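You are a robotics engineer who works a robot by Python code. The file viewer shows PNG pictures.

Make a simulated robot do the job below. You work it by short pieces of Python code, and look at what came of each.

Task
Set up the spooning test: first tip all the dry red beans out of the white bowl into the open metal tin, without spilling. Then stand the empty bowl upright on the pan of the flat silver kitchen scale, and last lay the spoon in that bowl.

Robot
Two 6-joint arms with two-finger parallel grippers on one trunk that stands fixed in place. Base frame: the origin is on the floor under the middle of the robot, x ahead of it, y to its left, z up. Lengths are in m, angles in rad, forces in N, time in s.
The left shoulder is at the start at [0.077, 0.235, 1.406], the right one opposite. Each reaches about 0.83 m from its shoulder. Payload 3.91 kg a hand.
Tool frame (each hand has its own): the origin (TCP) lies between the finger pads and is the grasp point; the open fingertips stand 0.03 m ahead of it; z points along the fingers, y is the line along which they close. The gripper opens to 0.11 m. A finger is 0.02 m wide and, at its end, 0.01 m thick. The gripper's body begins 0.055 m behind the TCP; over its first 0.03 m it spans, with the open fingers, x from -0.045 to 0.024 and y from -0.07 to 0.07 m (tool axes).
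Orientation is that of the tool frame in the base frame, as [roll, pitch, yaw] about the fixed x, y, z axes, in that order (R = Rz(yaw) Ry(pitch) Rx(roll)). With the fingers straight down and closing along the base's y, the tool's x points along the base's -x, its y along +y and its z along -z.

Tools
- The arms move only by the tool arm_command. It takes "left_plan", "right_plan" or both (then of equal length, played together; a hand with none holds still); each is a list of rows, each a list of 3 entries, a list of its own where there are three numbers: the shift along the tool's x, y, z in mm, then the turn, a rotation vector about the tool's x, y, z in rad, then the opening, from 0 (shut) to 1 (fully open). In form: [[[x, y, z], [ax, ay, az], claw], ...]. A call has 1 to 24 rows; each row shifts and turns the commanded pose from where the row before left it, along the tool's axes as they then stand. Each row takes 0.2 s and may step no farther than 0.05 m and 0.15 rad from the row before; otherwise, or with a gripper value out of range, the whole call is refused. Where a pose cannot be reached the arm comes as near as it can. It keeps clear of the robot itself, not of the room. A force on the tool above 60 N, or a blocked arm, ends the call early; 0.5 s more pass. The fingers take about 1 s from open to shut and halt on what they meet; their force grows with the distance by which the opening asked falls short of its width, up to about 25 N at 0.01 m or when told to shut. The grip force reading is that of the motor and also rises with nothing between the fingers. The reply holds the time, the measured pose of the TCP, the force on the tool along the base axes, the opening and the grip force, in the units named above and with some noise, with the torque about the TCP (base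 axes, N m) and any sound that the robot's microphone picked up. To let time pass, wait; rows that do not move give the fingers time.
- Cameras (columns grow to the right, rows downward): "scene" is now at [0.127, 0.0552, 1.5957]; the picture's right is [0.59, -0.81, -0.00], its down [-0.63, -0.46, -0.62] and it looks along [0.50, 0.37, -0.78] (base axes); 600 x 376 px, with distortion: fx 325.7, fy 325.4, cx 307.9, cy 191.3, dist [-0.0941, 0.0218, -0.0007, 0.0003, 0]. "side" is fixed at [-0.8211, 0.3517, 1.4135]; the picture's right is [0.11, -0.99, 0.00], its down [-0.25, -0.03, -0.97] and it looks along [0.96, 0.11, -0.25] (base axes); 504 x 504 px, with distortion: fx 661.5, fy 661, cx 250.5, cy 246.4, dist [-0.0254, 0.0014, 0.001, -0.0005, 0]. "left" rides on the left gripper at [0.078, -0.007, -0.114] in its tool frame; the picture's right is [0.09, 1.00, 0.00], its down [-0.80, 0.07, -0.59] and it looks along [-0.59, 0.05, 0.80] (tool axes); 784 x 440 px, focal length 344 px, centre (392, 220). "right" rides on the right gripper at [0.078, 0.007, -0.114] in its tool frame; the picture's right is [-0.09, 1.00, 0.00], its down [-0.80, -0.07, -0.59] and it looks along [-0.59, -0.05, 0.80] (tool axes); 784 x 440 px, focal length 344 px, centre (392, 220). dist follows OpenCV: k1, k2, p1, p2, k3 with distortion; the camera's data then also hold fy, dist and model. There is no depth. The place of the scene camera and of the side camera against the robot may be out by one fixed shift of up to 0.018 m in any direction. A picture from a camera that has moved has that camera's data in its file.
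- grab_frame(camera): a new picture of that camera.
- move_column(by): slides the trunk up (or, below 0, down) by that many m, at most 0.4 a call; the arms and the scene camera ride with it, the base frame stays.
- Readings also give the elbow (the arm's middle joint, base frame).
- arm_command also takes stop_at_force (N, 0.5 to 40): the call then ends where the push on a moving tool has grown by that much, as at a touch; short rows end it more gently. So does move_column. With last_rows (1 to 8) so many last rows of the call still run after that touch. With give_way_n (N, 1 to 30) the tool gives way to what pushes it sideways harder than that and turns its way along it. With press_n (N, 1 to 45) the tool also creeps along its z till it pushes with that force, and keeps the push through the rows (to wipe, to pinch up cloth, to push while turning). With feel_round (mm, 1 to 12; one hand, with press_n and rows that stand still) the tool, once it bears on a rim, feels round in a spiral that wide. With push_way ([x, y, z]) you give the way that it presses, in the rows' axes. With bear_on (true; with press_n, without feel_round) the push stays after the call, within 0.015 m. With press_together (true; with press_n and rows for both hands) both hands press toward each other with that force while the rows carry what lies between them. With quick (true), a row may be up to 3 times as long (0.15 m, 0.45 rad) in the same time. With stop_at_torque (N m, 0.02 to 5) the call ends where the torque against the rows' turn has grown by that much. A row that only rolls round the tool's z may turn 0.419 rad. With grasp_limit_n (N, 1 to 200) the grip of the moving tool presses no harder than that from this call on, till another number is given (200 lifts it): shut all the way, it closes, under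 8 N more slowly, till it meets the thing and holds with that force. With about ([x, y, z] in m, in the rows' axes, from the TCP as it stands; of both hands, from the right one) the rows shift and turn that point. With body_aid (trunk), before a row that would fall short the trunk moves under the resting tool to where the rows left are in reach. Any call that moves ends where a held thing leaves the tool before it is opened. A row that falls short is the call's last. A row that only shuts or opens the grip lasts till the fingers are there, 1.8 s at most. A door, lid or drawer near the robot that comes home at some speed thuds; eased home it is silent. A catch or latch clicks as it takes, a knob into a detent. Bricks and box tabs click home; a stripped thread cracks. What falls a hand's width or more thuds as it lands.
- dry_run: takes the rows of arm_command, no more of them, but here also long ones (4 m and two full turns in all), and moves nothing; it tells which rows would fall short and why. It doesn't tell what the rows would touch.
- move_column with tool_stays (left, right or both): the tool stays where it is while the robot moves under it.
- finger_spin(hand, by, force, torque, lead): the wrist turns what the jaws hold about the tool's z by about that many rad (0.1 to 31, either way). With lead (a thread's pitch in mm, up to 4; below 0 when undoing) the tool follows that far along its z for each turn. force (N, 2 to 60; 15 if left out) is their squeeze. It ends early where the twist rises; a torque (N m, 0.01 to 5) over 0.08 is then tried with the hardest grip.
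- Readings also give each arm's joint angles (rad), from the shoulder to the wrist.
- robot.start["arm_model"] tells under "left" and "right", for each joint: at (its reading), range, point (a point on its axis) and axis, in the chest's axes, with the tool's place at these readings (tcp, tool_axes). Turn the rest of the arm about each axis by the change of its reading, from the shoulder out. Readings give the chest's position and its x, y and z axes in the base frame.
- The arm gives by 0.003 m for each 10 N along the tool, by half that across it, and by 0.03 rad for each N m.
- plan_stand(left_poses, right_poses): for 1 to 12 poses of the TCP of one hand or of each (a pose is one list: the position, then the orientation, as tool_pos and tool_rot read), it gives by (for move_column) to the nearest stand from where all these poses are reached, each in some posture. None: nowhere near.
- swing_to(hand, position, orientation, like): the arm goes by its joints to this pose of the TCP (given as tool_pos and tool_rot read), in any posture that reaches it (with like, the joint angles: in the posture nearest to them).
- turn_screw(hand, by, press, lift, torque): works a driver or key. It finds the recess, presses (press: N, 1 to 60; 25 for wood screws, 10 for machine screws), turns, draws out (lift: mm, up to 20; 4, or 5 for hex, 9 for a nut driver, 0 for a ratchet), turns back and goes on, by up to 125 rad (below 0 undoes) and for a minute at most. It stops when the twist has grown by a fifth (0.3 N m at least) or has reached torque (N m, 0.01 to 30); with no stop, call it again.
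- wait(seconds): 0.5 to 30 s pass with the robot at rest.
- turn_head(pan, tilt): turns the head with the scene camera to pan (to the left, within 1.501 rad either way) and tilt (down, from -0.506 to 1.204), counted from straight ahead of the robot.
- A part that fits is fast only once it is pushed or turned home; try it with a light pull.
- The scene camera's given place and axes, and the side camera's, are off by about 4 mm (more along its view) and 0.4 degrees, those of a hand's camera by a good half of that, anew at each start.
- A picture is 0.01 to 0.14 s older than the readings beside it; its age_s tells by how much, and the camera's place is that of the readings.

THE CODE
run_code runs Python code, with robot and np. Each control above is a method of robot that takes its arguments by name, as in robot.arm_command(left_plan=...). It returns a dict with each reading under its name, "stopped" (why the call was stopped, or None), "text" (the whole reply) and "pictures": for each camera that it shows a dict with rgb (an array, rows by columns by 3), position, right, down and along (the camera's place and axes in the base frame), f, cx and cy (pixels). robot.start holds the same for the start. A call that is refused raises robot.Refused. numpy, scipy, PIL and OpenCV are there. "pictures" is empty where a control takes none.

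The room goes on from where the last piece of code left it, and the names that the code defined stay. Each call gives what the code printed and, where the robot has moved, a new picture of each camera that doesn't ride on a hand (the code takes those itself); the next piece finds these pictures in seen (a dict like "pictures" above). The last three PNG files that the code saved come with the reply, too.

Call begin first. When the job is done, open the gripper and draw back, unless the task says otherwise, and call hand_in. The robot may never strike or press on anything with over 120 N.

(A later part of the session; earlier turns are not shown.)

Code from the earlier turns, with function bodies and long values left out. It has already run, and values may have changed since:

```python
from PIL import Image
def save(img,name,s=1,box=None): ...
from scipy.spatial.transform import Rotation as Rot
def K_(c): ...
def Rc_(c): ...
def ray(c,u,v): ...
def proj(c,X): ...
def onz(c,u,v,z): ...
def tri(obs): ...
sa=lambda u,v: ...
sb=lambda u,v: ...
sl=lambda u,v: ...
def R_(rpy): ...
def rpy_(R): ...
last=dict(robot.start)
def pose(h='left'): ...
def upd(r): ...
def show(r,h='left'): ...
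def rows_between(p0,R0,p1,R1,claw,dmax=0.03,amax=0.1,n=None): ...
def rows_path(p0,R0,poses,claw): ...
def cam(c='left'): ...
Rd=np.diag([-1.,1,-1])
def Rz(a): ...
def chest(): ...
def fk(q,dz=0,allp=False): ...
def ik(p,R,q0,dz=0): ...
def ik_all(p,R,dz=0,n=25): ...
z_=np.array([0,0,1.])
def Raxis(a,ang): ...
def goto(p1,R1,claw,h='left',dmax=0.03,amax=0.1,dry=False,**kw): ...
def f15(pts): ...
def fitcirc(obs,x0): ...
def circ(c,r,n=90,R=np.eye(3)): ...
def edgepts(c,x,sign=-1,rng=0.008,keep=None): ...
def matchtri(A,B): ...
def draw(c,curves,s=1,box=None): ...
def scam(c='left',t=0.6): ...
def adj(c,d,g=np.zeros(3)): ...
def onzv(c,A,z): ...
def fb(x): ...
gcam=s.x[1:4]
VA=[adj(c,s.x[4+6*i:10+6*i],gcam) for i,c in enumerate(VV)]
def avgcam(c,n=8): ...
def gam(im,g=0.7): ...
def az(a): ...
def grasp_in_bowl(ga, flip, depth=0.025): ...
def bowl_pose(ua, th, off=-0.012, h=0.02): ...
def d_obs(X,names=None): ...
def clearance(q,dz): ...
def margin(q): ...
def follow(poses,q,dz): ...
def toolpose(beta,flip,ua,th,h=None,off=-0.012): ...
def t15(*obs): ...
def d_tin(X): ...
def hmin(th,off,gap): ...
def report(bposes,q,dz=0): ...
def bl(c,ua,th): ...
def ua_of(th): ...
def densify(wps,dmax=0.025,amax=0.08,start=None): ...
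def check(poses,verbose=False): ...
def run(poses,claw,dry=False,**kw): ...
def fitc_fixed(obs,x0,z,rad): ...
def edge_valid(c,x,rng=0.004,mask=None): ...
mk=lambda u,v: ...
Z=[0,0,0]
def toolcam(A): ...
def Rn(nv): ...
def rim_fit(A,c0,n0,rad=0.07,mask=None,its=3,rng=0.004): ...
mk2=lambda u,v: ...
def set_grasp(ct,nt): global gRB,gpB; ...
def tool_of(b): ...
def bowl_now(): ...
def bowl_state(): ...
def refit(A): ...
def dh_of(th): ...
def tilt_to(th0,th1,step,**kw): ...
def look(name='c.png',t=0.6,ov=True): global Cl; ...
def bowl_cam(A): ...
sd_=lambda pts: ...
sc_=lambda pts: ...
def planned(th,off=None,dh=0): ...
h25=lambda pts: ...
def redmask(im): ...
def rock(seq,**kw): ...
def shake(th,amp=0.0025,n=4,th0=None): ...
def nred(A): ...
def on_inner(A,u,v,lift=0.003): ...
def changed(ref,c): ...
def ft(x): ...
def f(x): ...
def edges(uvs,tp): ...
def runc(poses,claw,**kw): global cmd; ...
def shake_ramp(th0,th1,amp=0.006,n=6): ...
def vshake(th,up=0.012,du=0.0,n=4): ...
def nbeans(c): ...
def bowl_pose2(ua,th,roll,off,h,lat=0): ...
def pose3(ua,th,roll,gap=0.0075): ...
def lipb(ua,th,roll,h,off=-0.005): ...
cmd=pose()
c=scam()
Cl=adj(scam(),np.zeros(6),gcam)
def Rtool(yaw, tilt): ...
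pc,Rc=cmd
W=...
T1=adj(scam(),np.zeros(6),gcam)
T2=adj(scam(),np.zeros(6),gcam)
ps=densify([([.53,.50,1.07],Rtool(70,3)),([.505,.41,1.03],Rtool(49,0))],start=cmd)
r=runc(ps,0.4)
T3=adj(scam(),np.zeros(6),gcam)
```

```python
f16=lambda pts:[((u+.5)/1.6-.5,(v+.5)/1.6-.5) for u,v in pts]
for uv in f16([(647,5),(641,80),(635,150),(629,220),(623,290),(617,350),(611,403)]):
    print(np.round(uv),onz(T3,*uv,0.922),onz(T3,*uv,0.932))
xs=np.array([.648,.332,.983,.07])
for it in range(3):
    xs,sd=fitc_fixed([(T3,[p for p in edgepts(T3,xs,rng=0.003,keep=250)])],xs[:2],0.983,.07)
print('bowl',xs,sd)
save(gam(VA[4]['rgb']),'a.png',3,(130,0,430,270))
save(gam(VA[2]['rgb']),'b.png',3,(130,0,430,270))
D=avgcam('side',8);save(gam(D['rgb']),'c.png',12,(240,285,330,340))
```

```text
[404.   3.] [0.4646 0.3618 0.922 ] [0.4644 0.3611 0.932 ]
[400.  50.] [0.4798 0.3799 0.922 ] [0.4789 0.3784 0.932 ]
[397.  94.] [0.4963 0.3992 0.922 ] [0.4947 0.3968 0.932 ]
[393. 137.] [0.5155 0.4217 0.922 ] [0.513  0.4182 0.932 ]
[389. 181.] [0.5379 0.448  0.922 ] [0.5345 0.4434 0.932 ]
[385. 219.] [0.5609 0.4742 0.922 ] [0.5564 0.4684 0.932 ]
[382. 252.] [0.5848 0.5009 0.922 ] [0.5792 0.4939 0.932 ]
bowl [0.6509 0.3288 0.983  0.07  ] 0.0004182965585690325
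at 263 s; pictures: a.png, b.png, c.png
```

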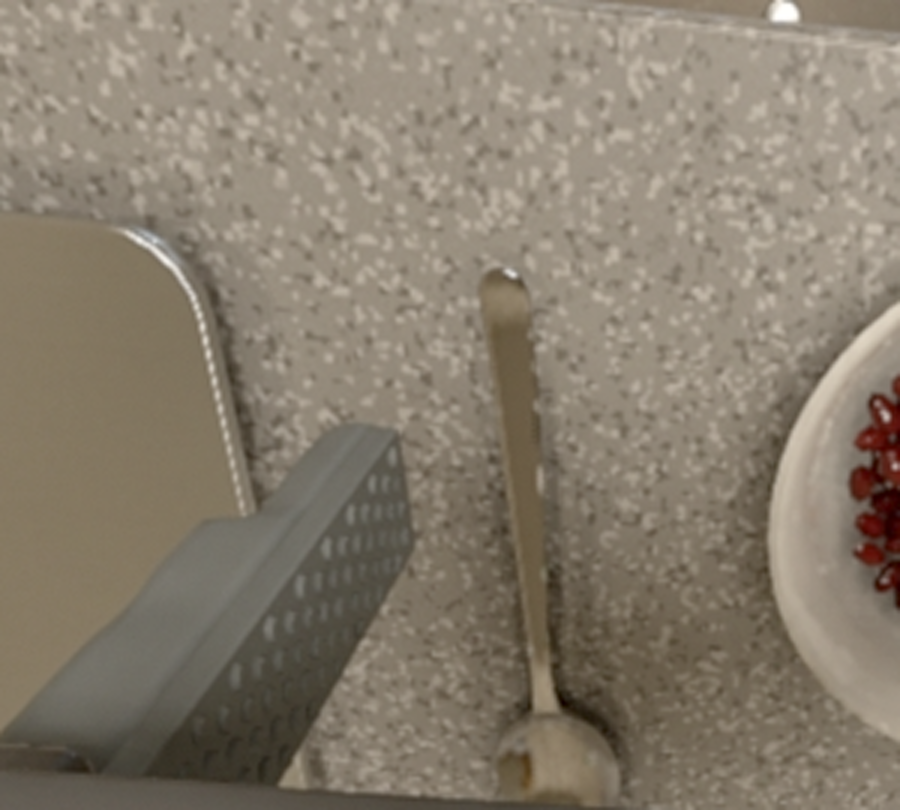

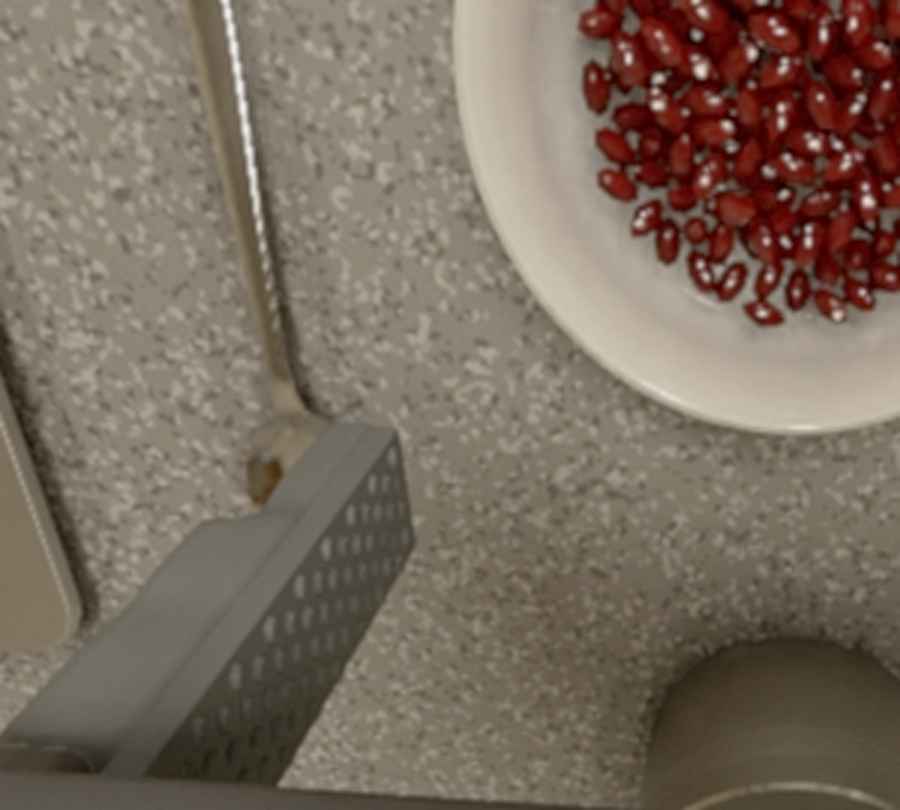

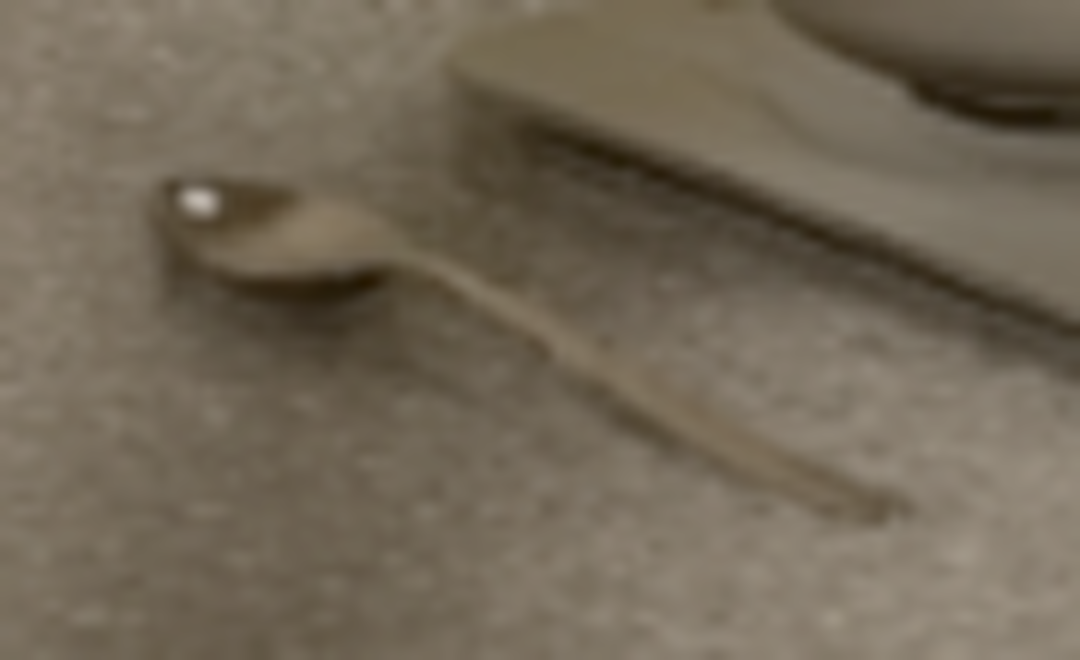

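```python
SE=np.array([0.4582,0.3542,0.0]);sa_=np.radians(49.0);sd3=az(sa_);sl3=np.cross(z_,sd3)
for uv in f16([(647,5),(641,80),(635,150),(629,220),(623,290),(617,350),(611,403)]):
    X=onz(T3,*uv,0.926)-SE;print('top view',round(X@sd3,4),round(X@sl3,4))
def onplane(c,u,v,p0,nv):
    o,d=ray(c,u,v);return o+d*((p0-o)@nv)/(d@nv)
for uv in [(213,10),(228,120),(250,220),(268,310),(281,385),(292,410)]:
    X=onplane(VA[2],130+(uv[0]+.5)/3-.5,(uv[1]+.5)/3-.5,SE,sl3);print('V2',round((X-SE)@sd3,4),round(X[2],4))
for uv in [(505,290),(516,390),(527,500),(535,600),(541,670),(545,710)]:
    X=onplane(VA[4],130+(uv[0]+.5)/3-.5,(uv[1]+.5)/3-.5,SE,sl3);print('V4',round((X-SE)@sd3,4),round(X[2],4))
for uv in [(890,510),(800,482),(700,435),(600,372),(520,318),(450,275),(400,252),(300,225),(170,185)]:
    X=onplane(D,240+(uv[0]+.5)/12-.5+4.3,285+(uv[1]+.5)/12-.5,SE,sl3);print('side',round((X-SE)@sd3,4),round(X[2],4))
```

```text
top view 0.0097 0.0001
top view 0.0329 0.0004
top view 0.0578 0.0006
top view 0.0868 0.0009
top view 0.1208 0.0012
top view 0.155 0.001
top view 0.1902 0.0005
V2 0.0347 0.9145
V2 0.0573 0.9214
V2 0.0799 0.9236
V2 0.1016 0.9267
V2 0.1206 0.9306
V2 0.1285 0.9283
V4 0.006 0.9137
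V4 0.0319 0.9154
V4 0.0627 0.9187
V4 0.0924 0.9242
V4 0.1149 0.9279
V4 0.1288 0.9295
side 0.0068 0.9169
side 0.0276 0.9161
side 0.0514 0.9181
side 0.0758 0.9232
side 0.0958 0.928
side 0.1135 0.9315
side 0.1263 0.9325
side 0.1525 0.931
side 0.1875 0.9299
at 263 s; pictures: none, as the robot has not moved
```

```python
SG=SE+sd3*0.106+sl3*0.001+z_*0.9265   # handle centre at grip
RS=Rtool(49,18)
PS=SG-RS[:,2]*(0.03-0.0055)
print(PS,'lowest corner z',(PS+RS@[0.01,0,0.03])[2],(PS+RS@[-0.01,0,0.03])[2])
# re-sync commanded pose estimate with the reading
print('cmd-meas',cmd[0]-pose()[0])
ps=densify([(PS-RS[:,2]*0.035,RS)],dmax=0.012,amax=0.06,start=cmd);print(check(ps+[(PS,RS)]))
r=runc(ps,0.27)
T4=adj(scam(),np.zeros(6),gcam);show(last);print('cmd-meas',cmd[0]-pose()[0])
spl=np.array([SE+sd3*s_+sl3*0.001+z_*np.interp(s_,[0,.03,.055,.08,.1,.12,.19],[.917,.917,.92,.924,.927,.93,.929]) for s_ in np.linspace(0,.189,30)])
Image.fromarray(draw(T4,[spl,[SG]],3,(250,0,550,280))).save('c.png')
```

```text
[0.522  0.4291 0.9498] lowest corner z 0.9181790192166273 0.9243593591041261
cmd-meas [-0.0007  0.0019 -0.0027]
([np.float64(2.4607430549672857e-08), np.float64(0.15267998115789294), (np.float64(0.012800895926453188), 'counter', 24)], array([ 0.26  ,  0.4457,  0.    ,  1.4508,  0.2067, -1.5083,  0.8585]))
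model: err 0.0000 margin 0.15 clear (np.float64(0.046087862723196885), 'counter', 24) [ 0.2529  0.4663  0.      1.5766  0.2273 -1.6243  0.8844] 6
t 264.9 stop None pos [0.5141, 0.4209, 0.9852] rot [3.139, 0.312, -2.29] F [0.6, -0.1, 0.8] T [0.0, -0.03, 0.01] w 0.0291 g 0.0 q [0.244, 0.468, 0.0, 1.604, 0.227, -1.641, 0.887]
t 265.5 stop None pos [0.5142, 0.4207, 0.9853] rot [3.141, 0.312, -2.29] F [-0.7, 0.2, -0.1] T [-0.01, 0.01, 0.0] w 0.0291 g 0.1 q [0.244, 0.468, 0.0, 1.606, 0.229, -1.641, 0.887]
cmd-meas [ 0.0007  0.0003 -0.0022]
at 266 s; pictures: scene, side, c.png
```

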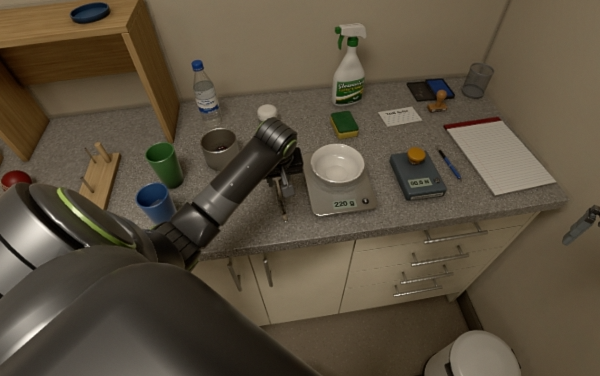

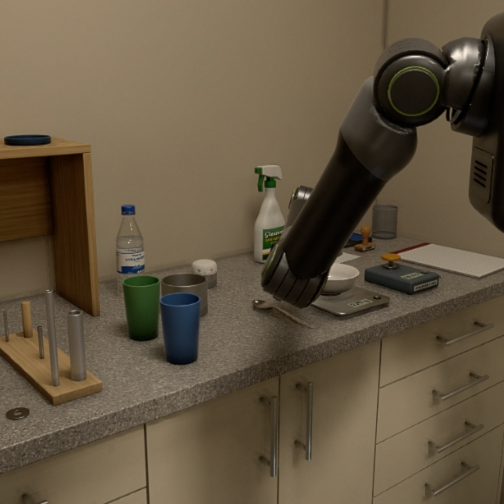

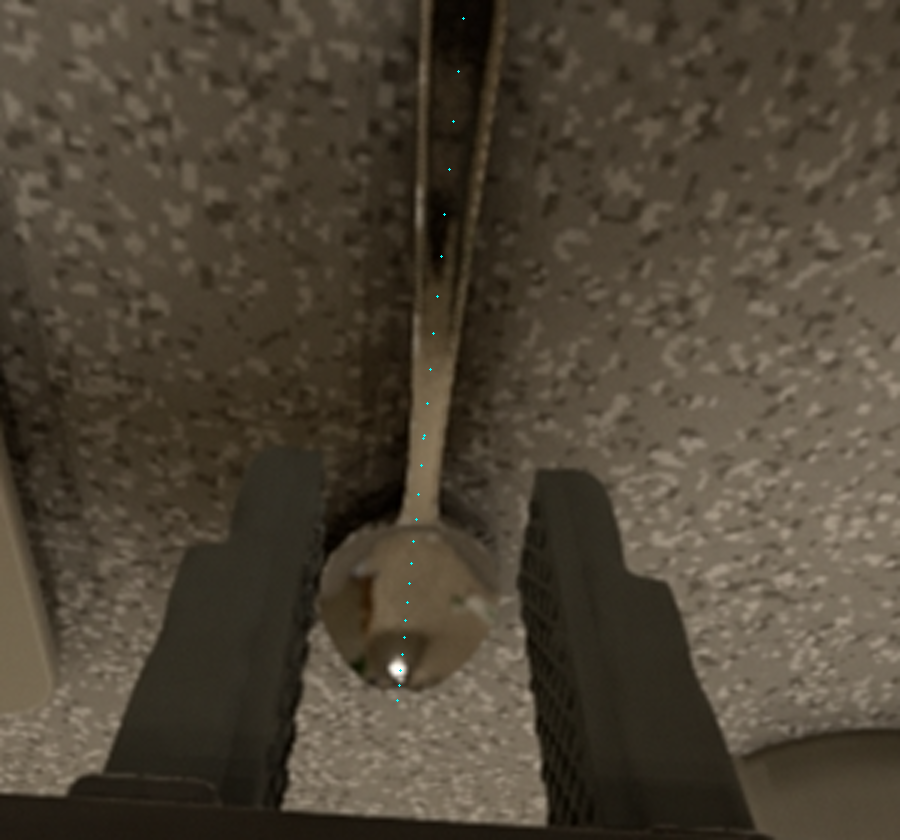

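```python
PS=PS-sd3*0.003
dz_err=(cmd[0]-pose()[0])
r=runc(densify([(PS+dz_err*np.array([0,0,0.5]),RS)],dmax=0.006,start=cmd),0.27,stop_at_force=3)
T5=adj(scam(),np.zeros(6),gcam);show(last);print(PS)
Image.fromarray(draw(T5,[spl,[SG]],3,(250,0,550,280))).save('c.png')
```

```text
model: err 0.0000 margin 0.40 clear (np.float64(0.011694816009039339), 'counter', 24) [ 0.2544  0.4405  0.      1.4577  0.2016 -1.5095  0.8604] 6
t 267.3 stop None pos [0.519, 0.4272, 0.9514] rot [3.141, 0.312, -2.29] F [0.1, -0.1, 0.5] T [0.0, 0.01, 0.0] w 0.0291 g 0.1 q [0.246, 0.442, 0.0, 1.489, 0.202, -1.529, 0.864]
t 267.9 stop None pos [0.5185, 0.4268, 0.9512] rot [3.141, 0.312, -2.29] F [-0.1, 0.6, 0.7] T [-0.02, 0.02, 0.02] w 0.0291 g 0.1 q [0.244, 0.442, 0.0, 1.491, 0.202, -1.529, 0.864]
[0.5201 0.4269 0.9498]
at 268 s; pictures: scene, side, c.png
```

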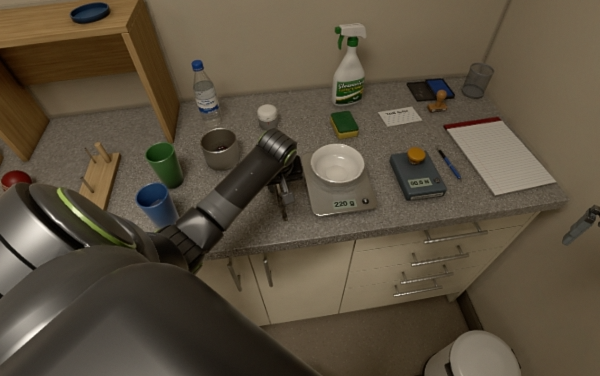

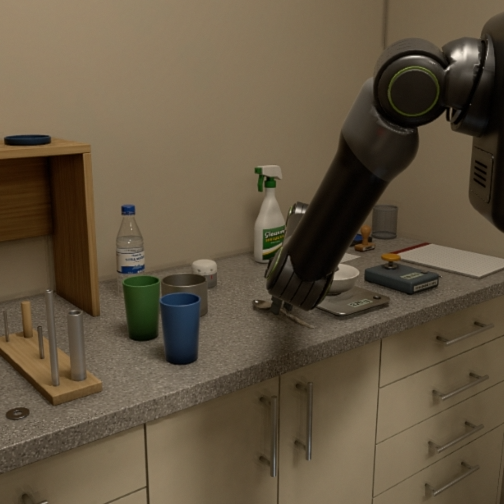

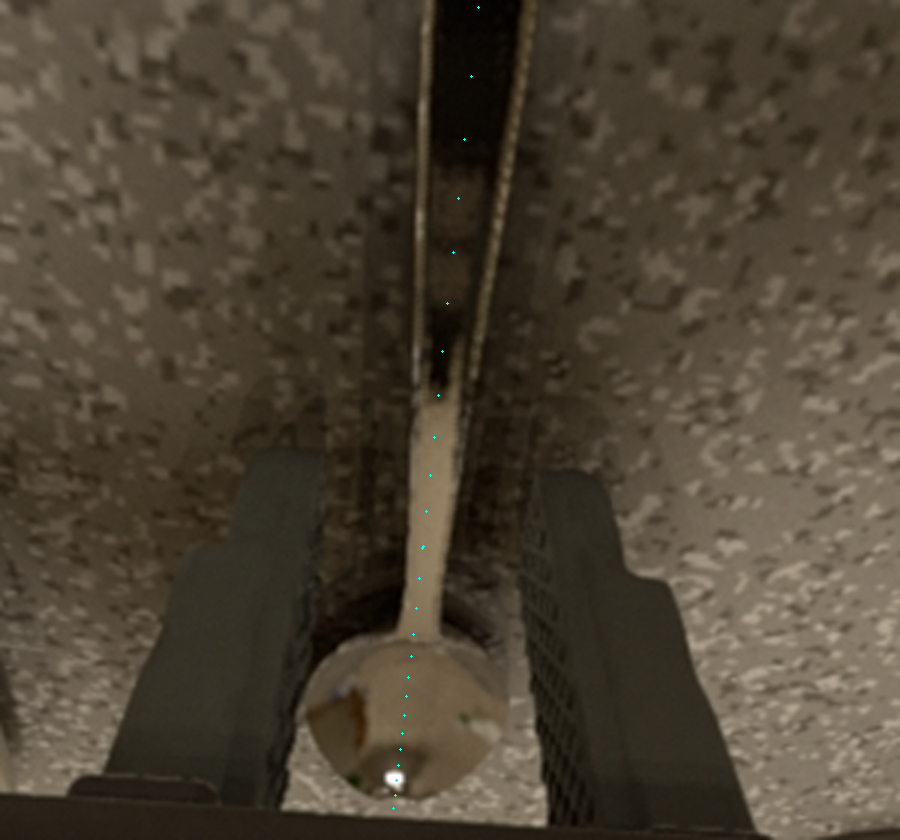

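```python
pc,Rc=cmd
r=runc(densify([(pc+[0,0,-0.0022],Rc)],dmax=0.0008,start=cmd),0.27,stop_at_force=2.5)
r=upd(robot.arm_command(left_plan=[[Z,Z,0]]*3));show(r)
pg_,Rg_=pose()
T6=adj(scam(),np.zeros(6),gcam);show(last)
pc,Rc=cmd
if last['left_width']>0.002 and last['left_grip_force']>15:
    r=runc(densify([(pc+[0,0,0.03],Rc)],dmax=0.006,start=cmd),0)
T7=adj(scam(),np.zeros(6),gcam);show(last)
Image.fromarray(np.hstack([draw(T6,[],2.5,(290,0,500,280)),draw(T7,[],2.5,(290,0,500,280))])).save('c.png')
D=avgcam('side',4);save(gam(D['rgb']),'a.png',9,(235,255,345,340))
```

```text
model: err 0.0000 margin 0.50 clear (np.float64(0.009494816019941971), 'counter', 24) [ 0.2537  0.4386  0.      1.4518  0.1998 -1.5029  0.8595] 3
t 268.8 stop None pos [0.5203, 0.4265, 0.9487] rot [3.141, 0.312, -2.29] F [1.0, 0.7, 0.1] T [-0.03, 0.0, -0.01] w 0.0291 g 0.0 q [0.246, 0.438, 0.0, 1.48, 0.199, -1.52, 0.862]
t 269.9 stop None pos [0.5207, 0.4266, 0.9485] rot [3.141, 0.311, -2.29] F [0.8, -0.2, -0.4] T [0.0, 0.03, 0.0] w 0.0059 g 25.2 q [0.246, 0.44, 0.0, 1.477, 0.201, -1.52, 0.86]
t 270.6 stop None pos [0.5206, 0.4267, 0.9485] rot [3.141, 0.311, -2.29] F [0.6, -1.9, 0.2] T [-0.03, 0.0, -0.02] w 0.0059 g 24.9 q [0.246, 0.44, 0.0, 1.477, 0.201, -1.52, 0.86]
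model: err 0.0000 margin 0.42 clear (np.float64(0.014494824567702142), 'counter', 24) [ 0.2636  0.4702  0.      1.5318  0.2308 -1.5915  0.8742] 6
t 272.1 stop None pos [0.5208, 0.4272, 0.9786] rot [3.141, 0.311, -2.29] F [-0.4, 0.1, 0.4] T [-0.02, 0.02, 0.0] w 0.0059 g 25.4 q [0.258, 0.471, 0.0, 1.562, 0.232, -1.613, 0.878]
t 272.7 stop None pos [0.5205, 0.4273, 0.9782] rot [3.139, 0.311, -2.29] F [-0.6, 0.3, -0.5] T [0.0, -0.01, 0.01] w 0.0059 g 24.9 q [0.257, 0.471, 0.0, 1.56, 0.232, -1.613, 0.878]
at 273 s; pictures: scene, side, c.png, a.png
```

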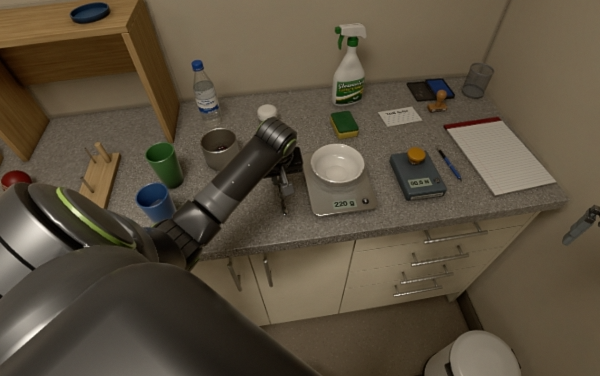

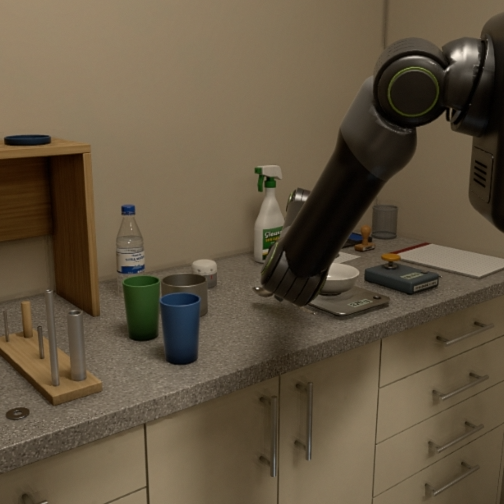

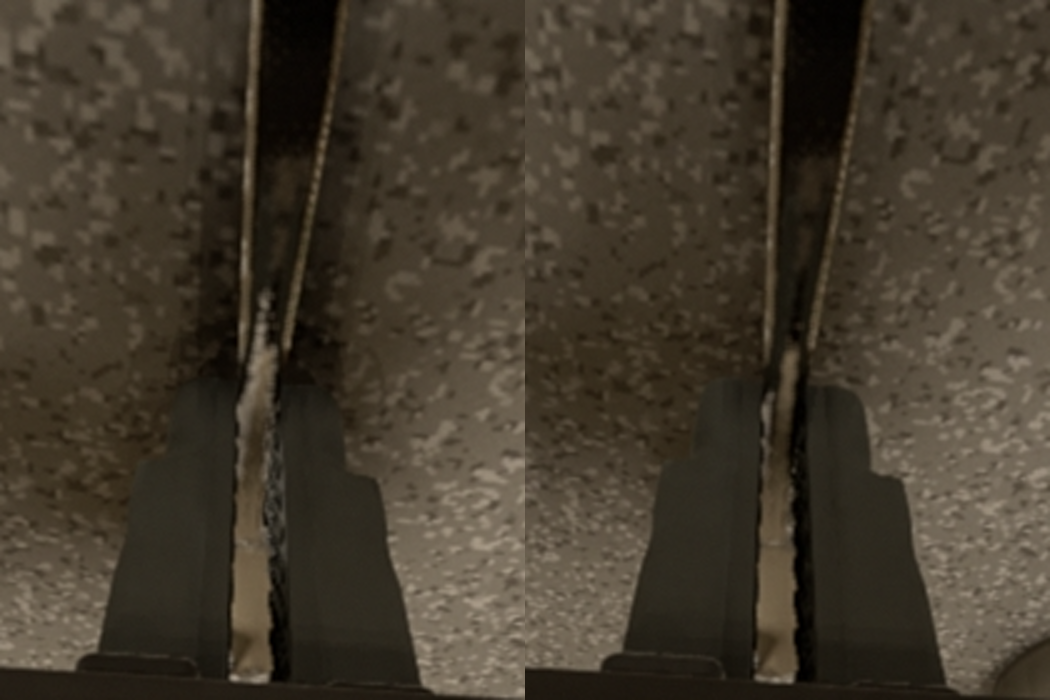

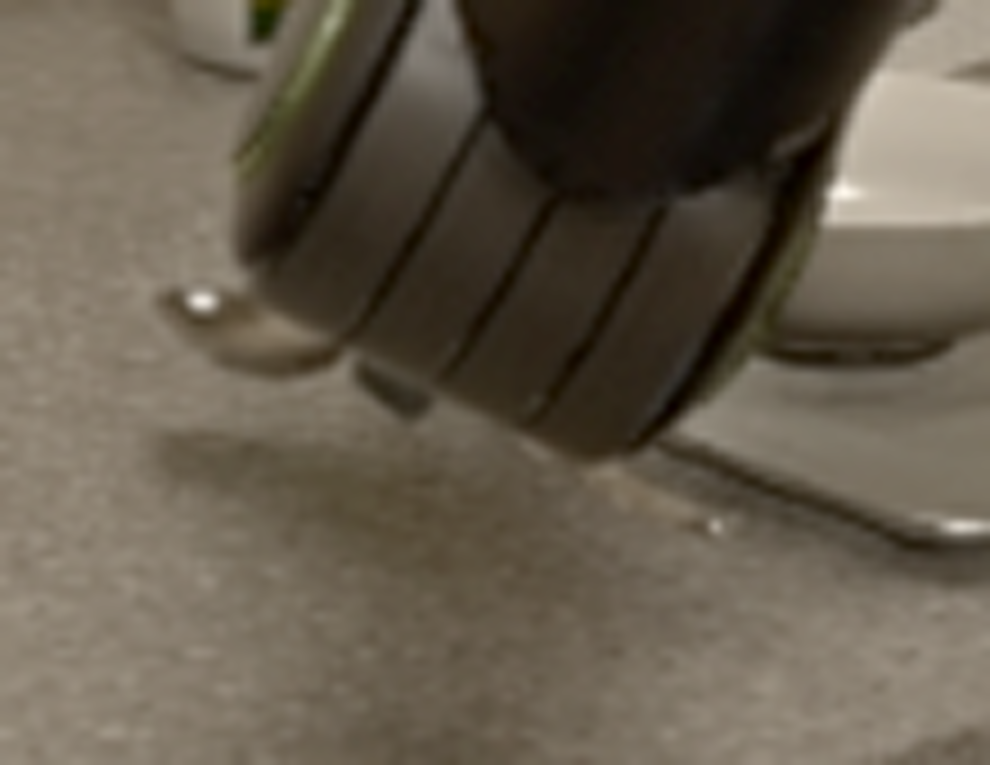

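```python
ss=np.linspace(0,0.126,64);hz=np.interp(ss,[0,.03,.055,.08,.1,.12,.126],[.9185,.9185,.921,.925,.928,.931,.931])-0.003
s2=np.linspace(.126,.186,31);z2=.930-.014*(1-((s2-.156)/.03)**2)
SP2=np.c_[np.r_[ss,s2],np.r_[hz,z2]]
surf=lambda r:np.interp(np.abs(r),[0,.026,.043,.054,.0595,.0635,.066,.0675,.0695,.0705,.071],[-.0445,-.044,-.039,-.03,-.02,-.01,-.001,.0012,.0012,-.002,-.06])
def rest(tipr):
    best=None
    for psi in np.radians(np.arange(10,40,.25)):
        Rm=np.array([[np.cos(psi),np.sin(psi)],[-np.sin(psi),np.cos(psi)]]);Q=(SP2-SP2[-1])@Rm.T+[tipr,0]
        zt=(surf(Q[:,0])-Q[:,1]).max();com=(np.array([.1,.924])-SP2[-1])@Rm.T+[tipr,zt]
        if best is None or com[1]<best[0][1]: best=(com,np.degrees(psi),zt)
    return best
for tr in (.03,.035,.04,.045,.05,.055): print(tr,rest(tr))
BS=np.array([0.6495,0.3305,0.983])
def spoon_place(azd,psi,tipr,zt):
    d=az(np.radians(azd));Rw=Rz(np.radians(azd)-sa_)@Raxis(sl3,np.radians(psi))
    tip0=SE+sd3*.186+sl3*0.001+z_*.930;tip1=BS+d*tipr+z_*zt
    return tip1+Rw@(pg_-tip0),Rw@Rg_
com,psi,zt=rest(.044)
for azd in (15,30,45):
    Pp,Rp=spoon_place(azd,psi,.044,zt);print(azd,Pp,[ (ik(Pp+[0,0,h],Rp,np.array(last['left_joint angles']))) for h in (0,.06)])
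    for x in (-.01,.01):
        X=Pp+Rp@[x,0,.03]-BS;print('  finger corner gap',X[2]-surf(np.hypot(*X[:2])),np.hypot(*X[:2]))
```

```text
0.03 (array([-0.0488, -0.0066]), np.float64(28.0), np.float64(-0.04172301947261071))
0.035 (array([-0.0445, -0.0078]), np.float64(26.75), np.float64(-0.04115790679455585))
0.04 (array([-0.0403, -0.0083]), np.float64(25.25), np.float64(-0.039599204432207186))
0.045 (array([-0.0363, -0.0085]), np.float64(23.5), np.float64(-0.03724109086821005))
0.05 (array([-0.0323, -0.0076]), np.float64(21.25), np.float64(-0.03317543757098523))
0.055 (array([-0.0285, -0.0066]), np.float64(18.5), np.float64(-0.02815916176873219))
15 [0.6199 0.3219 0.9988] [(array([ 0.765 ,  0.3178,  0.    ,  0.8683,  0.3281, -1.7515,  0.2352]), np.float64(1.6416608570867387e-11)), (array([ 0.786 ,  0.3514,  0.    ,  1.0251,  0.3656, -1.9258,  0.2772]), np.float64(3.316290021725292e-13))]
  finger corner gap 0.028899423712367256 0.02421817237352675
  finger corner gap 0.025216450227528574 0.04408630212505924
30 [0.6232 0.3145 0.9988] [(array([ 0.769 ,  0.3138,  0.    ,  0.8629,  0.3528, -1.7386,  0.502 ]), np.float64(7.779945695765086e-12)), (array([ 0.7897,  0.347 ,  0.    ,  1.0205,  0.3906, -1.9122,  0.5486]), np.float64(2.309151021587009e-13))]
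  finger corner gap 0.028899423712367256 0.024218172373526838
  finger corner gap 0.025216450227528553 0.04408630212505927
45 [0.6282 0.3083 0.9988] [(array([ 0.7753,  0.3102,  0.    ,  0.8526,  0.3736, -1.7166,  0.7663]), np.float64(2.4344929546009774e-12)), (array([ 0.7952,  0.3431,  0.    ,  1.0117,  0.4109, -1.8899,  0.8168]), np.float64(1.2877356642934911e-13))]
  finger corner gap 0.028899423712367256 0.024218172373526813
  finger corner gap 0.025216450227528574 0.04408630212505925
at 273 s; pictures: none, as the robot has not moved
```

```python
Pp,Rp=spoon_place(35,psi,.044,zt)
SP3=np.array([Rg_.T@(SE+sd3*a+sl3*0.001+z_*b-pg_) for a,b in SP2])
def spoon_gap(p,R):
    X=p+SP3@R.T-BS;rr=np.hypot(X[:,0],X[:,1]);return np.where(rr<0.09,X[:,2]-surf(np.minimum(rr,.069)),1).min()
pc,Rc=cmd
Rm=Rc@Rot.from_rotvec(0.4*Rot.from_matrix(Rc.T@Rp).as_rotvec()).as_matrix()
W=[(pc+[0,0,0.07],Rc),([.58,.36,1.065],Rm),(Pp+[0,0,.05],Rp)]
ps=densify(W,dmax=0.015,amax=0.05,start=cmd)+densify([(Pp+[0,0,.008],Rp)],dmax=0.006,start=W[-1])
print(np.round([spoon_gap(*x) for x in ps],3))
r=runc(ps,0)
T8=adj(scam(),np.zeros(6),gcam);show(last);print(spoon_gap(*pose()),pose()[0]-Pp)
p,R=pose()
Image.fromarray(draw(T8,[circ(BS,.07),(p+SP3@R.T)[::4]],1.5)).save('c.png')
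D=avgcam('side',4);save(gam(D['rgb']),'a.png',8,(275,225,400,325))
```

```text
[1.    1.    1.    1.    1.    1.    1.    1.    1.    1.    0.037 0.038 0.034 0.034 0.049 0.052 0.051 0.05  0.045 0.04  0.034 0.029 0.024 0.018 0.013 0.008]
model: err 0.0000 margin 0.09 clear (np.float64(0.053494816009017634), 'counter', 24) [ 0.7713  0.3168  0.      0.8854  0.3646 -1.7573  0.5971] 26
t 279.4 stop None pos [0.6234, 0.3132, 1.0104] rot [3.141, -0.111, -2.535] F [0.1, 0.5, 0.1] T [-0.04, 0.01, 0.02] w 0.0059 g 25.1 q [0.752, 0.316, 0.0, 0.941, 0.363, -1.789, 0.609]
t 280.0 stop None pos [0.6239, 0.3118, 1.0078] rot [3.141, -0.111, -2.535] F [-0.8, 0.6, -0.2] T [-0.02, 0.02, 0.0] w 0.0059 g 24.8 q [0.754, 0.316, 0.0, 0.941, 0.363, -1.787, 0.609]
0.00899702298550429 [-0.0008 -0.0005  0.009 ]
at 280 s; pictures: scene, side, c.png, a.png
```

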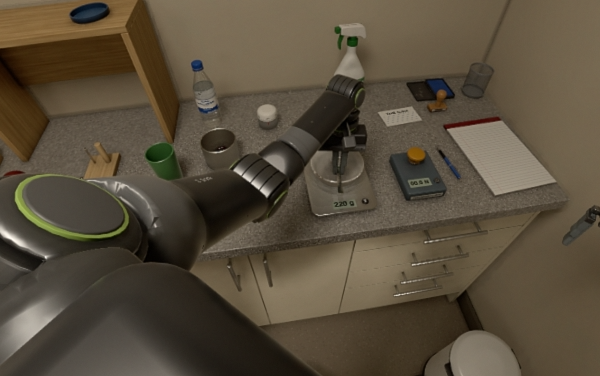

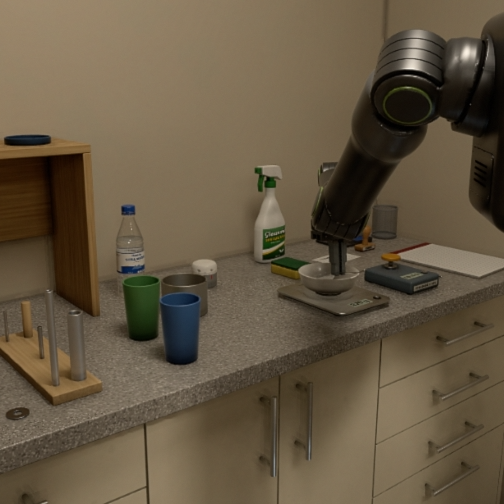

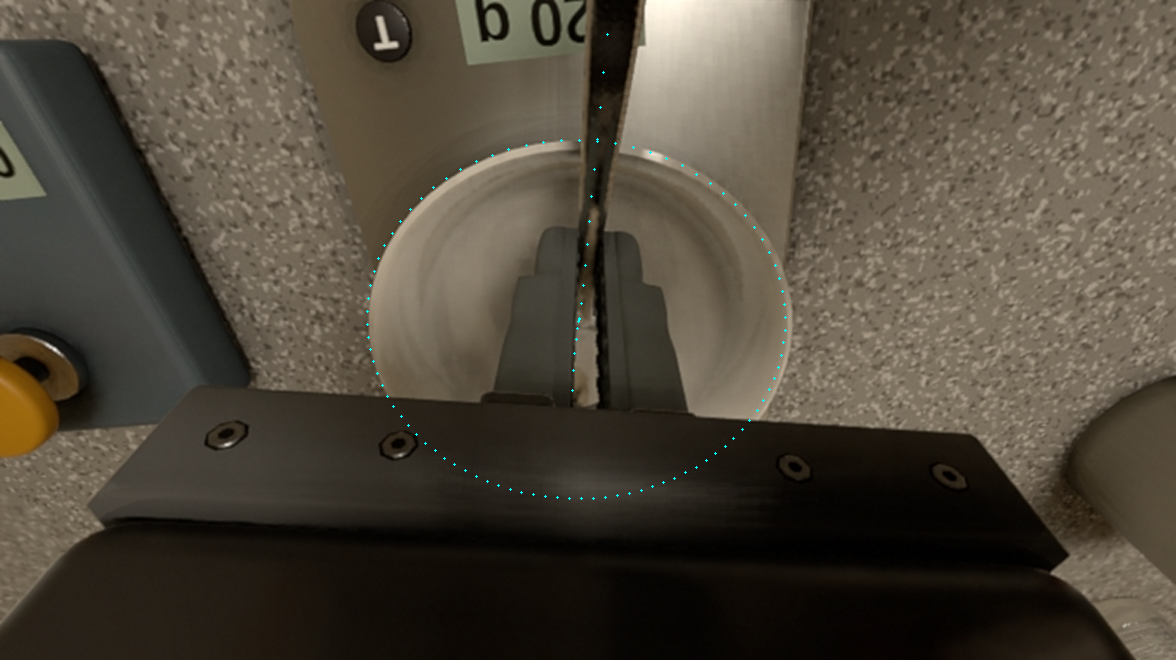

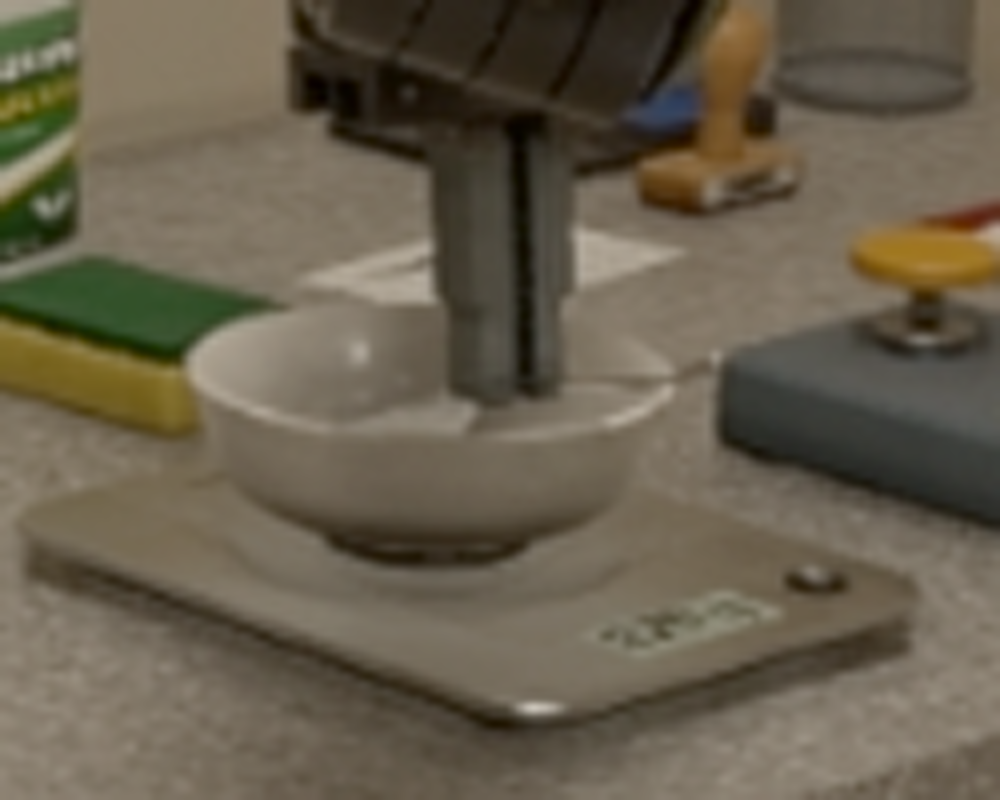

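```python
def disp(): return avgcam('scene',3)['rgb'][195:214,328:362].astype(float)
def nrm(a): g=a.mean(2);return (g-g.mean())/g.std()
d0=disp();ims=[d0]
for step in (0.003,0.002,0.0015,0.0012,0.0012,0.0012,0.0012):
    pc,Rc=cmd
    r=runc([(pc-z_*step/2,Rc),(pc-z_*step,Rc)],0,stop_at_force=2.5);upd(robot.wait(seconds=0.8))
    d=disp();ims.append(d);df=np.abs(nrm(d)-nrm(d0))[5:14,6:20].mean();print(round(df,3),last.get('left_mean force'),pose()[0]-Pp)
    if df>0.22 or r['stopped']: break
save(np.hstack(ims).astype(np.uint8),'a.png',6)
save(cam()['rgb'],'c.png',1.3)
```

```text
model: err 0.0000 margin 0.25 clear (np.float64(0.06679642220782346), 'counter', 24) [ 0.7671  0.3157  0.      0.8854  0.3642 -1.7522  0.5964] 2
t 280.7 stop None pos [0.6244, 0.3114, 1.0066] rot [3.141, -0.111, -2.535] F [-0.4, 0.4, -0.7] T [0.02, 0.01, 0.0] w 0.0059 g 25.1 q [0.752, 0.312, 0.0, 0.932, 0.36, -1.778, 0.607]
0.048 [0.11, 0.06, -0.54] [-0.0003 -0.0011  0.008 ]
model: err 0.0000 margin 0.26 clear (np.float64(0.06479642049810998), 'counter', 24) [ 0.767   0.3148  0.      0.879   0.3632 -1.7459  0.5946] 2
t 282.3 stop None pos [0.622, 0.3114, 1.0042] rot [3.139, -0.11, -2.535] F [-0.1, -0.9, 0.6] T [-0.01, -0.05, 0.01] w 0.0059 g 24.7 q [0.75, 0.312, 0.0, 0.932, 0.36, -1.775, 0.607]
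0.453 [-0.47, -0.37, 0.99] [-0.0028 -0.0009  0.0052]
at 283 s; pictures: scene, side, a.png, c.png
```

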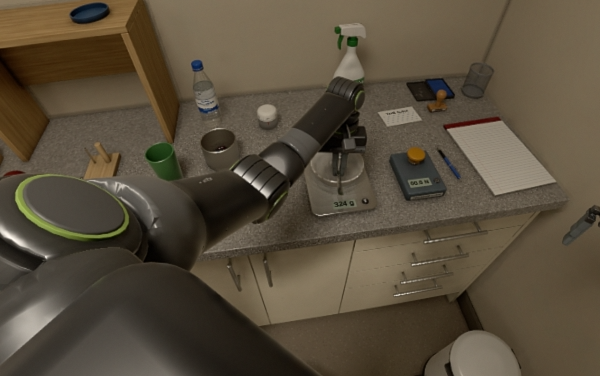

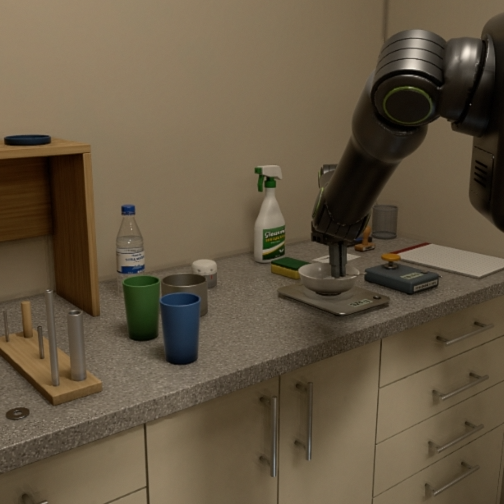

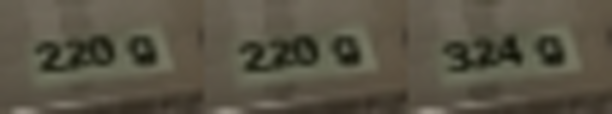

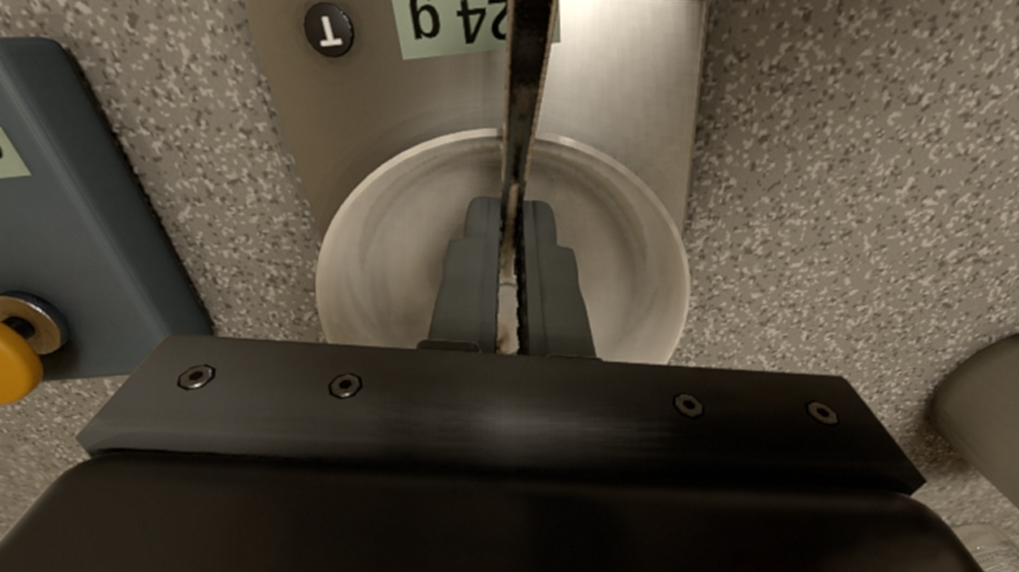

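```python
r=upd(robot.arm_command(left_plan=[[Z,Z,0.11],[Z,Z,0.11]]));show(r)
r=upd(robot.arm_command(left_plan=[[Z,Z,0.24],[Z,Z,0.24]]));show(r)
c=scam(t=1);save(c['rgb'],'b.png',1.2)
pc,Rc=cmd
r=runc(densify([(pc+[0,0,0.06],Rc)],dmax=0.008,start=cmd),0.24)
r=upd(robot.arm_command(left_plan=[[Z,Z,1]]))
c=scam(t=1);save(c['rgb'],'c.png',1.5)
D=avgcam('side',4);save(gam(D['rgb']),'a.png',8,(275,225,400,325))
```

```text
t 284.2 stop None pos [0.6239, 0.312, 1.0038] rot [3.14, -0.113, -2.536] F [0.4, -0.7, 0.0] T [0.0, 0.03, -0.01] w 0.0115 g 0.1 q [0.752, 0.311, 0.0, 0.927, 0.36, -1.773, 0.607]
t 285.2 stop None pos [0.6236, 0.3116, 1.0027] rot [3.14, -0.115, -2.536] F [0.1, 1.0, -0.3] T [-0.01, 0.0, 0.01] w 0.0268 g 0.1 q [0.75, 0.312, 0.0, 0.929, 0.36, -1.773, 0.607]
model: err 0.0000 margin 0.09 clear (np.float64(0.07229642000206195), 'counter', 24) [ 0.7902  0.3482  0.      1.0315  0.4019 -1.9168  0.6424] 8
t 288.2 stop None pos [0.6243, 0.3112, 1.0641] rot [3.14, -0.113, -2.536] F [-0.3, 0.2, 0.1] T [-0.01, 0.01, 0.01] w 0.0268 g 0.2 q [0.78, 0.346, 0.0, 1.073, 0.4, -1.944, 0.654]
at 291 s; pictures: scene, side, b.png, c.png, a.png
```

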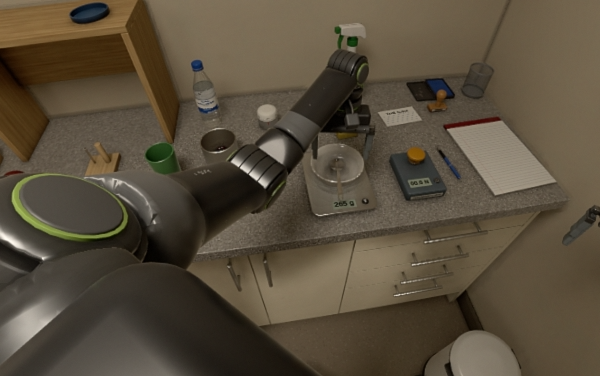

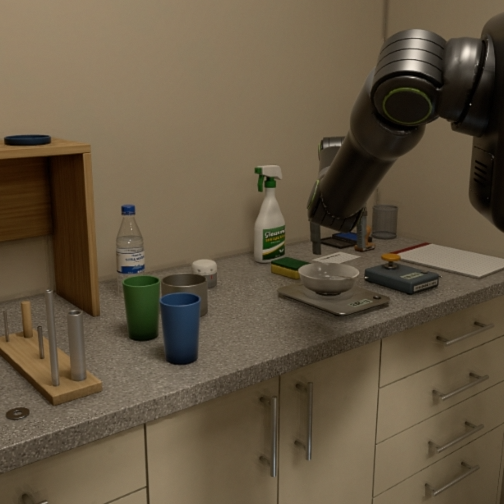

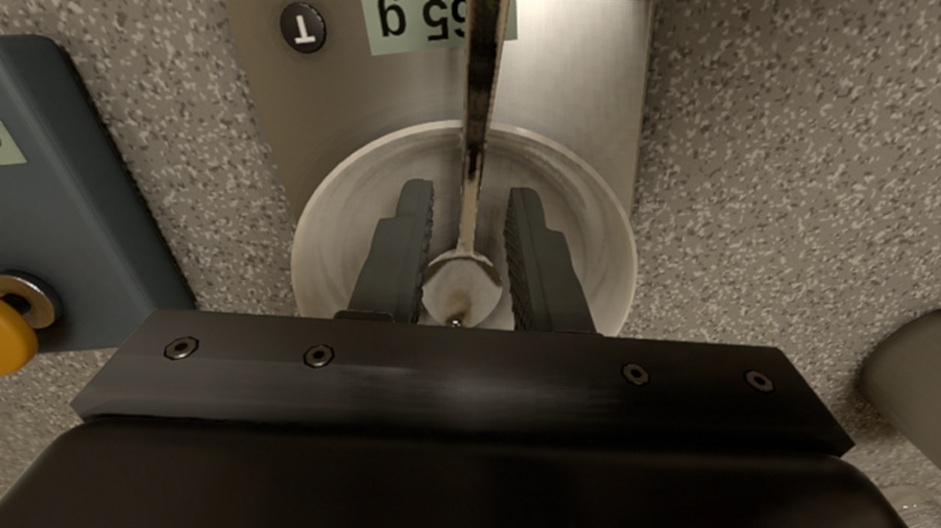

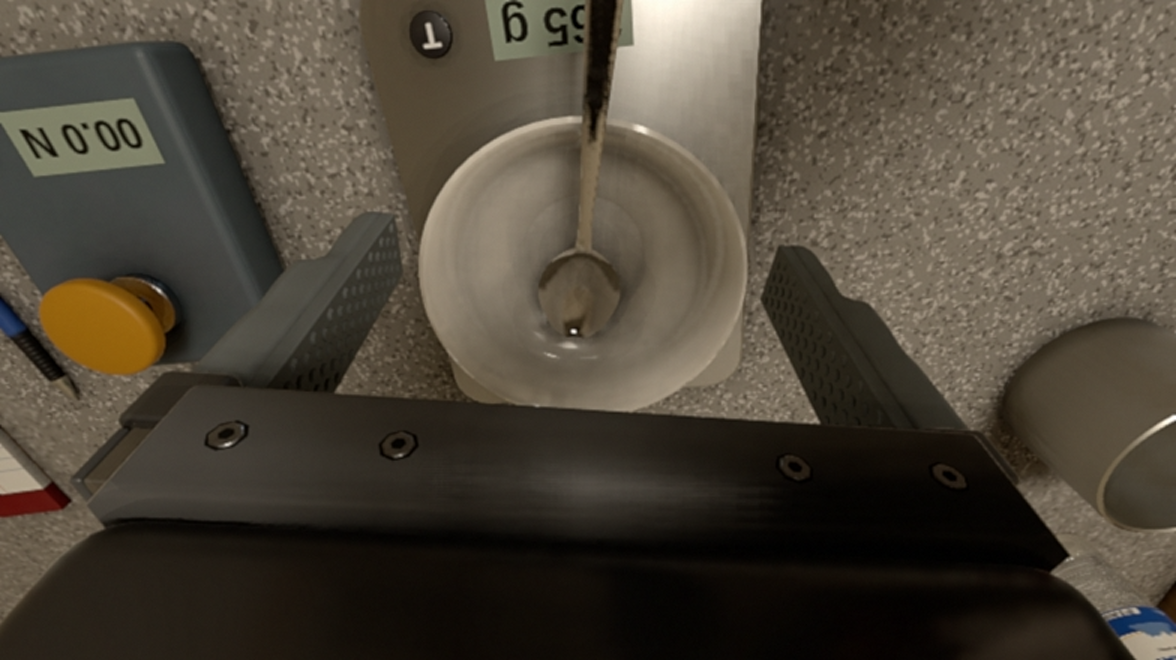

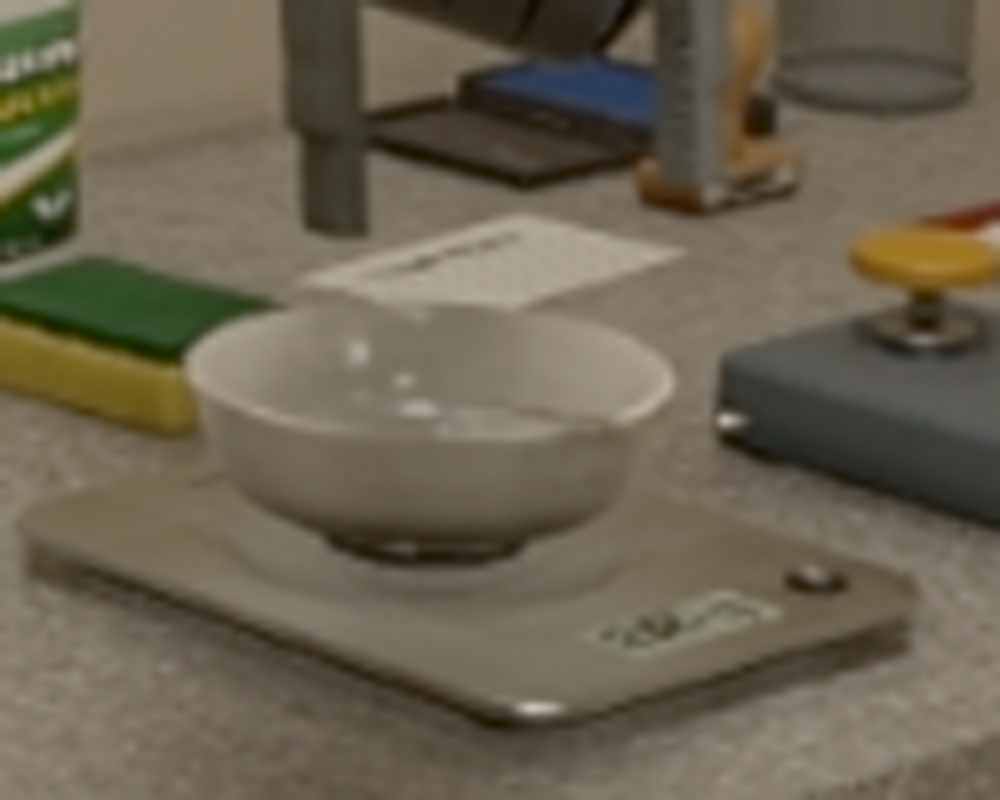

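```python
U1=adj(c,np.zeros(6),gcam)
pc,Rc=cmd
ps=densify([([.56,.27,1.08],Rtool(35,2))],start=cmd);print(check(ps));r=runc(ps,1)
U2=adj(scam(),np.zeros(6),gcam);save(gam(U2['rgb'],.8),'a.png',1.6)
ps=densify([([.55,.36,1.08],Rtool(5,12)),([.53,.40,1.06],Rtool(-45,20))],start=cmd);print(check(ps));r=runc(ps,1)
U3=adj(scam(),np.zeros(6),gcam);save(gam(U3['rgb'],.8),'b.png',1.6)
D=avgcam('side',6);save(gam(D['rgb']),'c.png',10,(285,245,390,320))
```

```text
([np.float64(0.021824783083804197), np.float64(4.440892098500626e-16), (np.float64(0.1288567061404358), 'counter', 24)], array([ 0.5641,  0.2535,  0.    ,  1.5288,  0.2762, -2.0071,  0.7454]))
model: err 0.0218 margin 0.00 clear (np.float64(0.1288567061404358), 'counter', 24) [ 0.5641  0.2535  0.      1.5288  0.2762 -2.0071  0.7454] 4
DRY 0 left hand would fall short: row 2, 3, 4 (row 2: joint 5 at its end (1 is at the shoulder); short by 0.005 m and 0.0 rad; no clear posture reaches the last pose from here; it does with the tool turned by [-0.209, -0.157, -0.017] rad about the base axes; with body_aid the robot looks for a place from which the rows are in reach)
([np.float64(5.465940771572454e-10), np.float64(0.06219559599392954), (np.float64(0.11839100278761691), 'blue', 25)], array([ 0.3129,  0.7174,  0.    ,  1.5838,  0.9555, -1.6081, -0.6569]))
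model: err 0.0000 margin 0.06 clear (np.float64(0.11839100278761691), 'blue', 25) [ 0.3129  0.7174  0.      1.5838  0.9555 -1.6081 -0.6569] 20
t 296.1 stop None pos [0.5301, 0.3999, 1.0609] rot [-3.138, 0.348, 2.356] F [0.9, 1.1, 0.4] T [-0.02, -0.01, 0.01] w 0.1099 g 0.1 q [0.311, 0.719, 0.0, 1.606, 0.956, -1.62, -0.641]
at 297 s; pictures: scene, side, a.png, b.png, c.png
```

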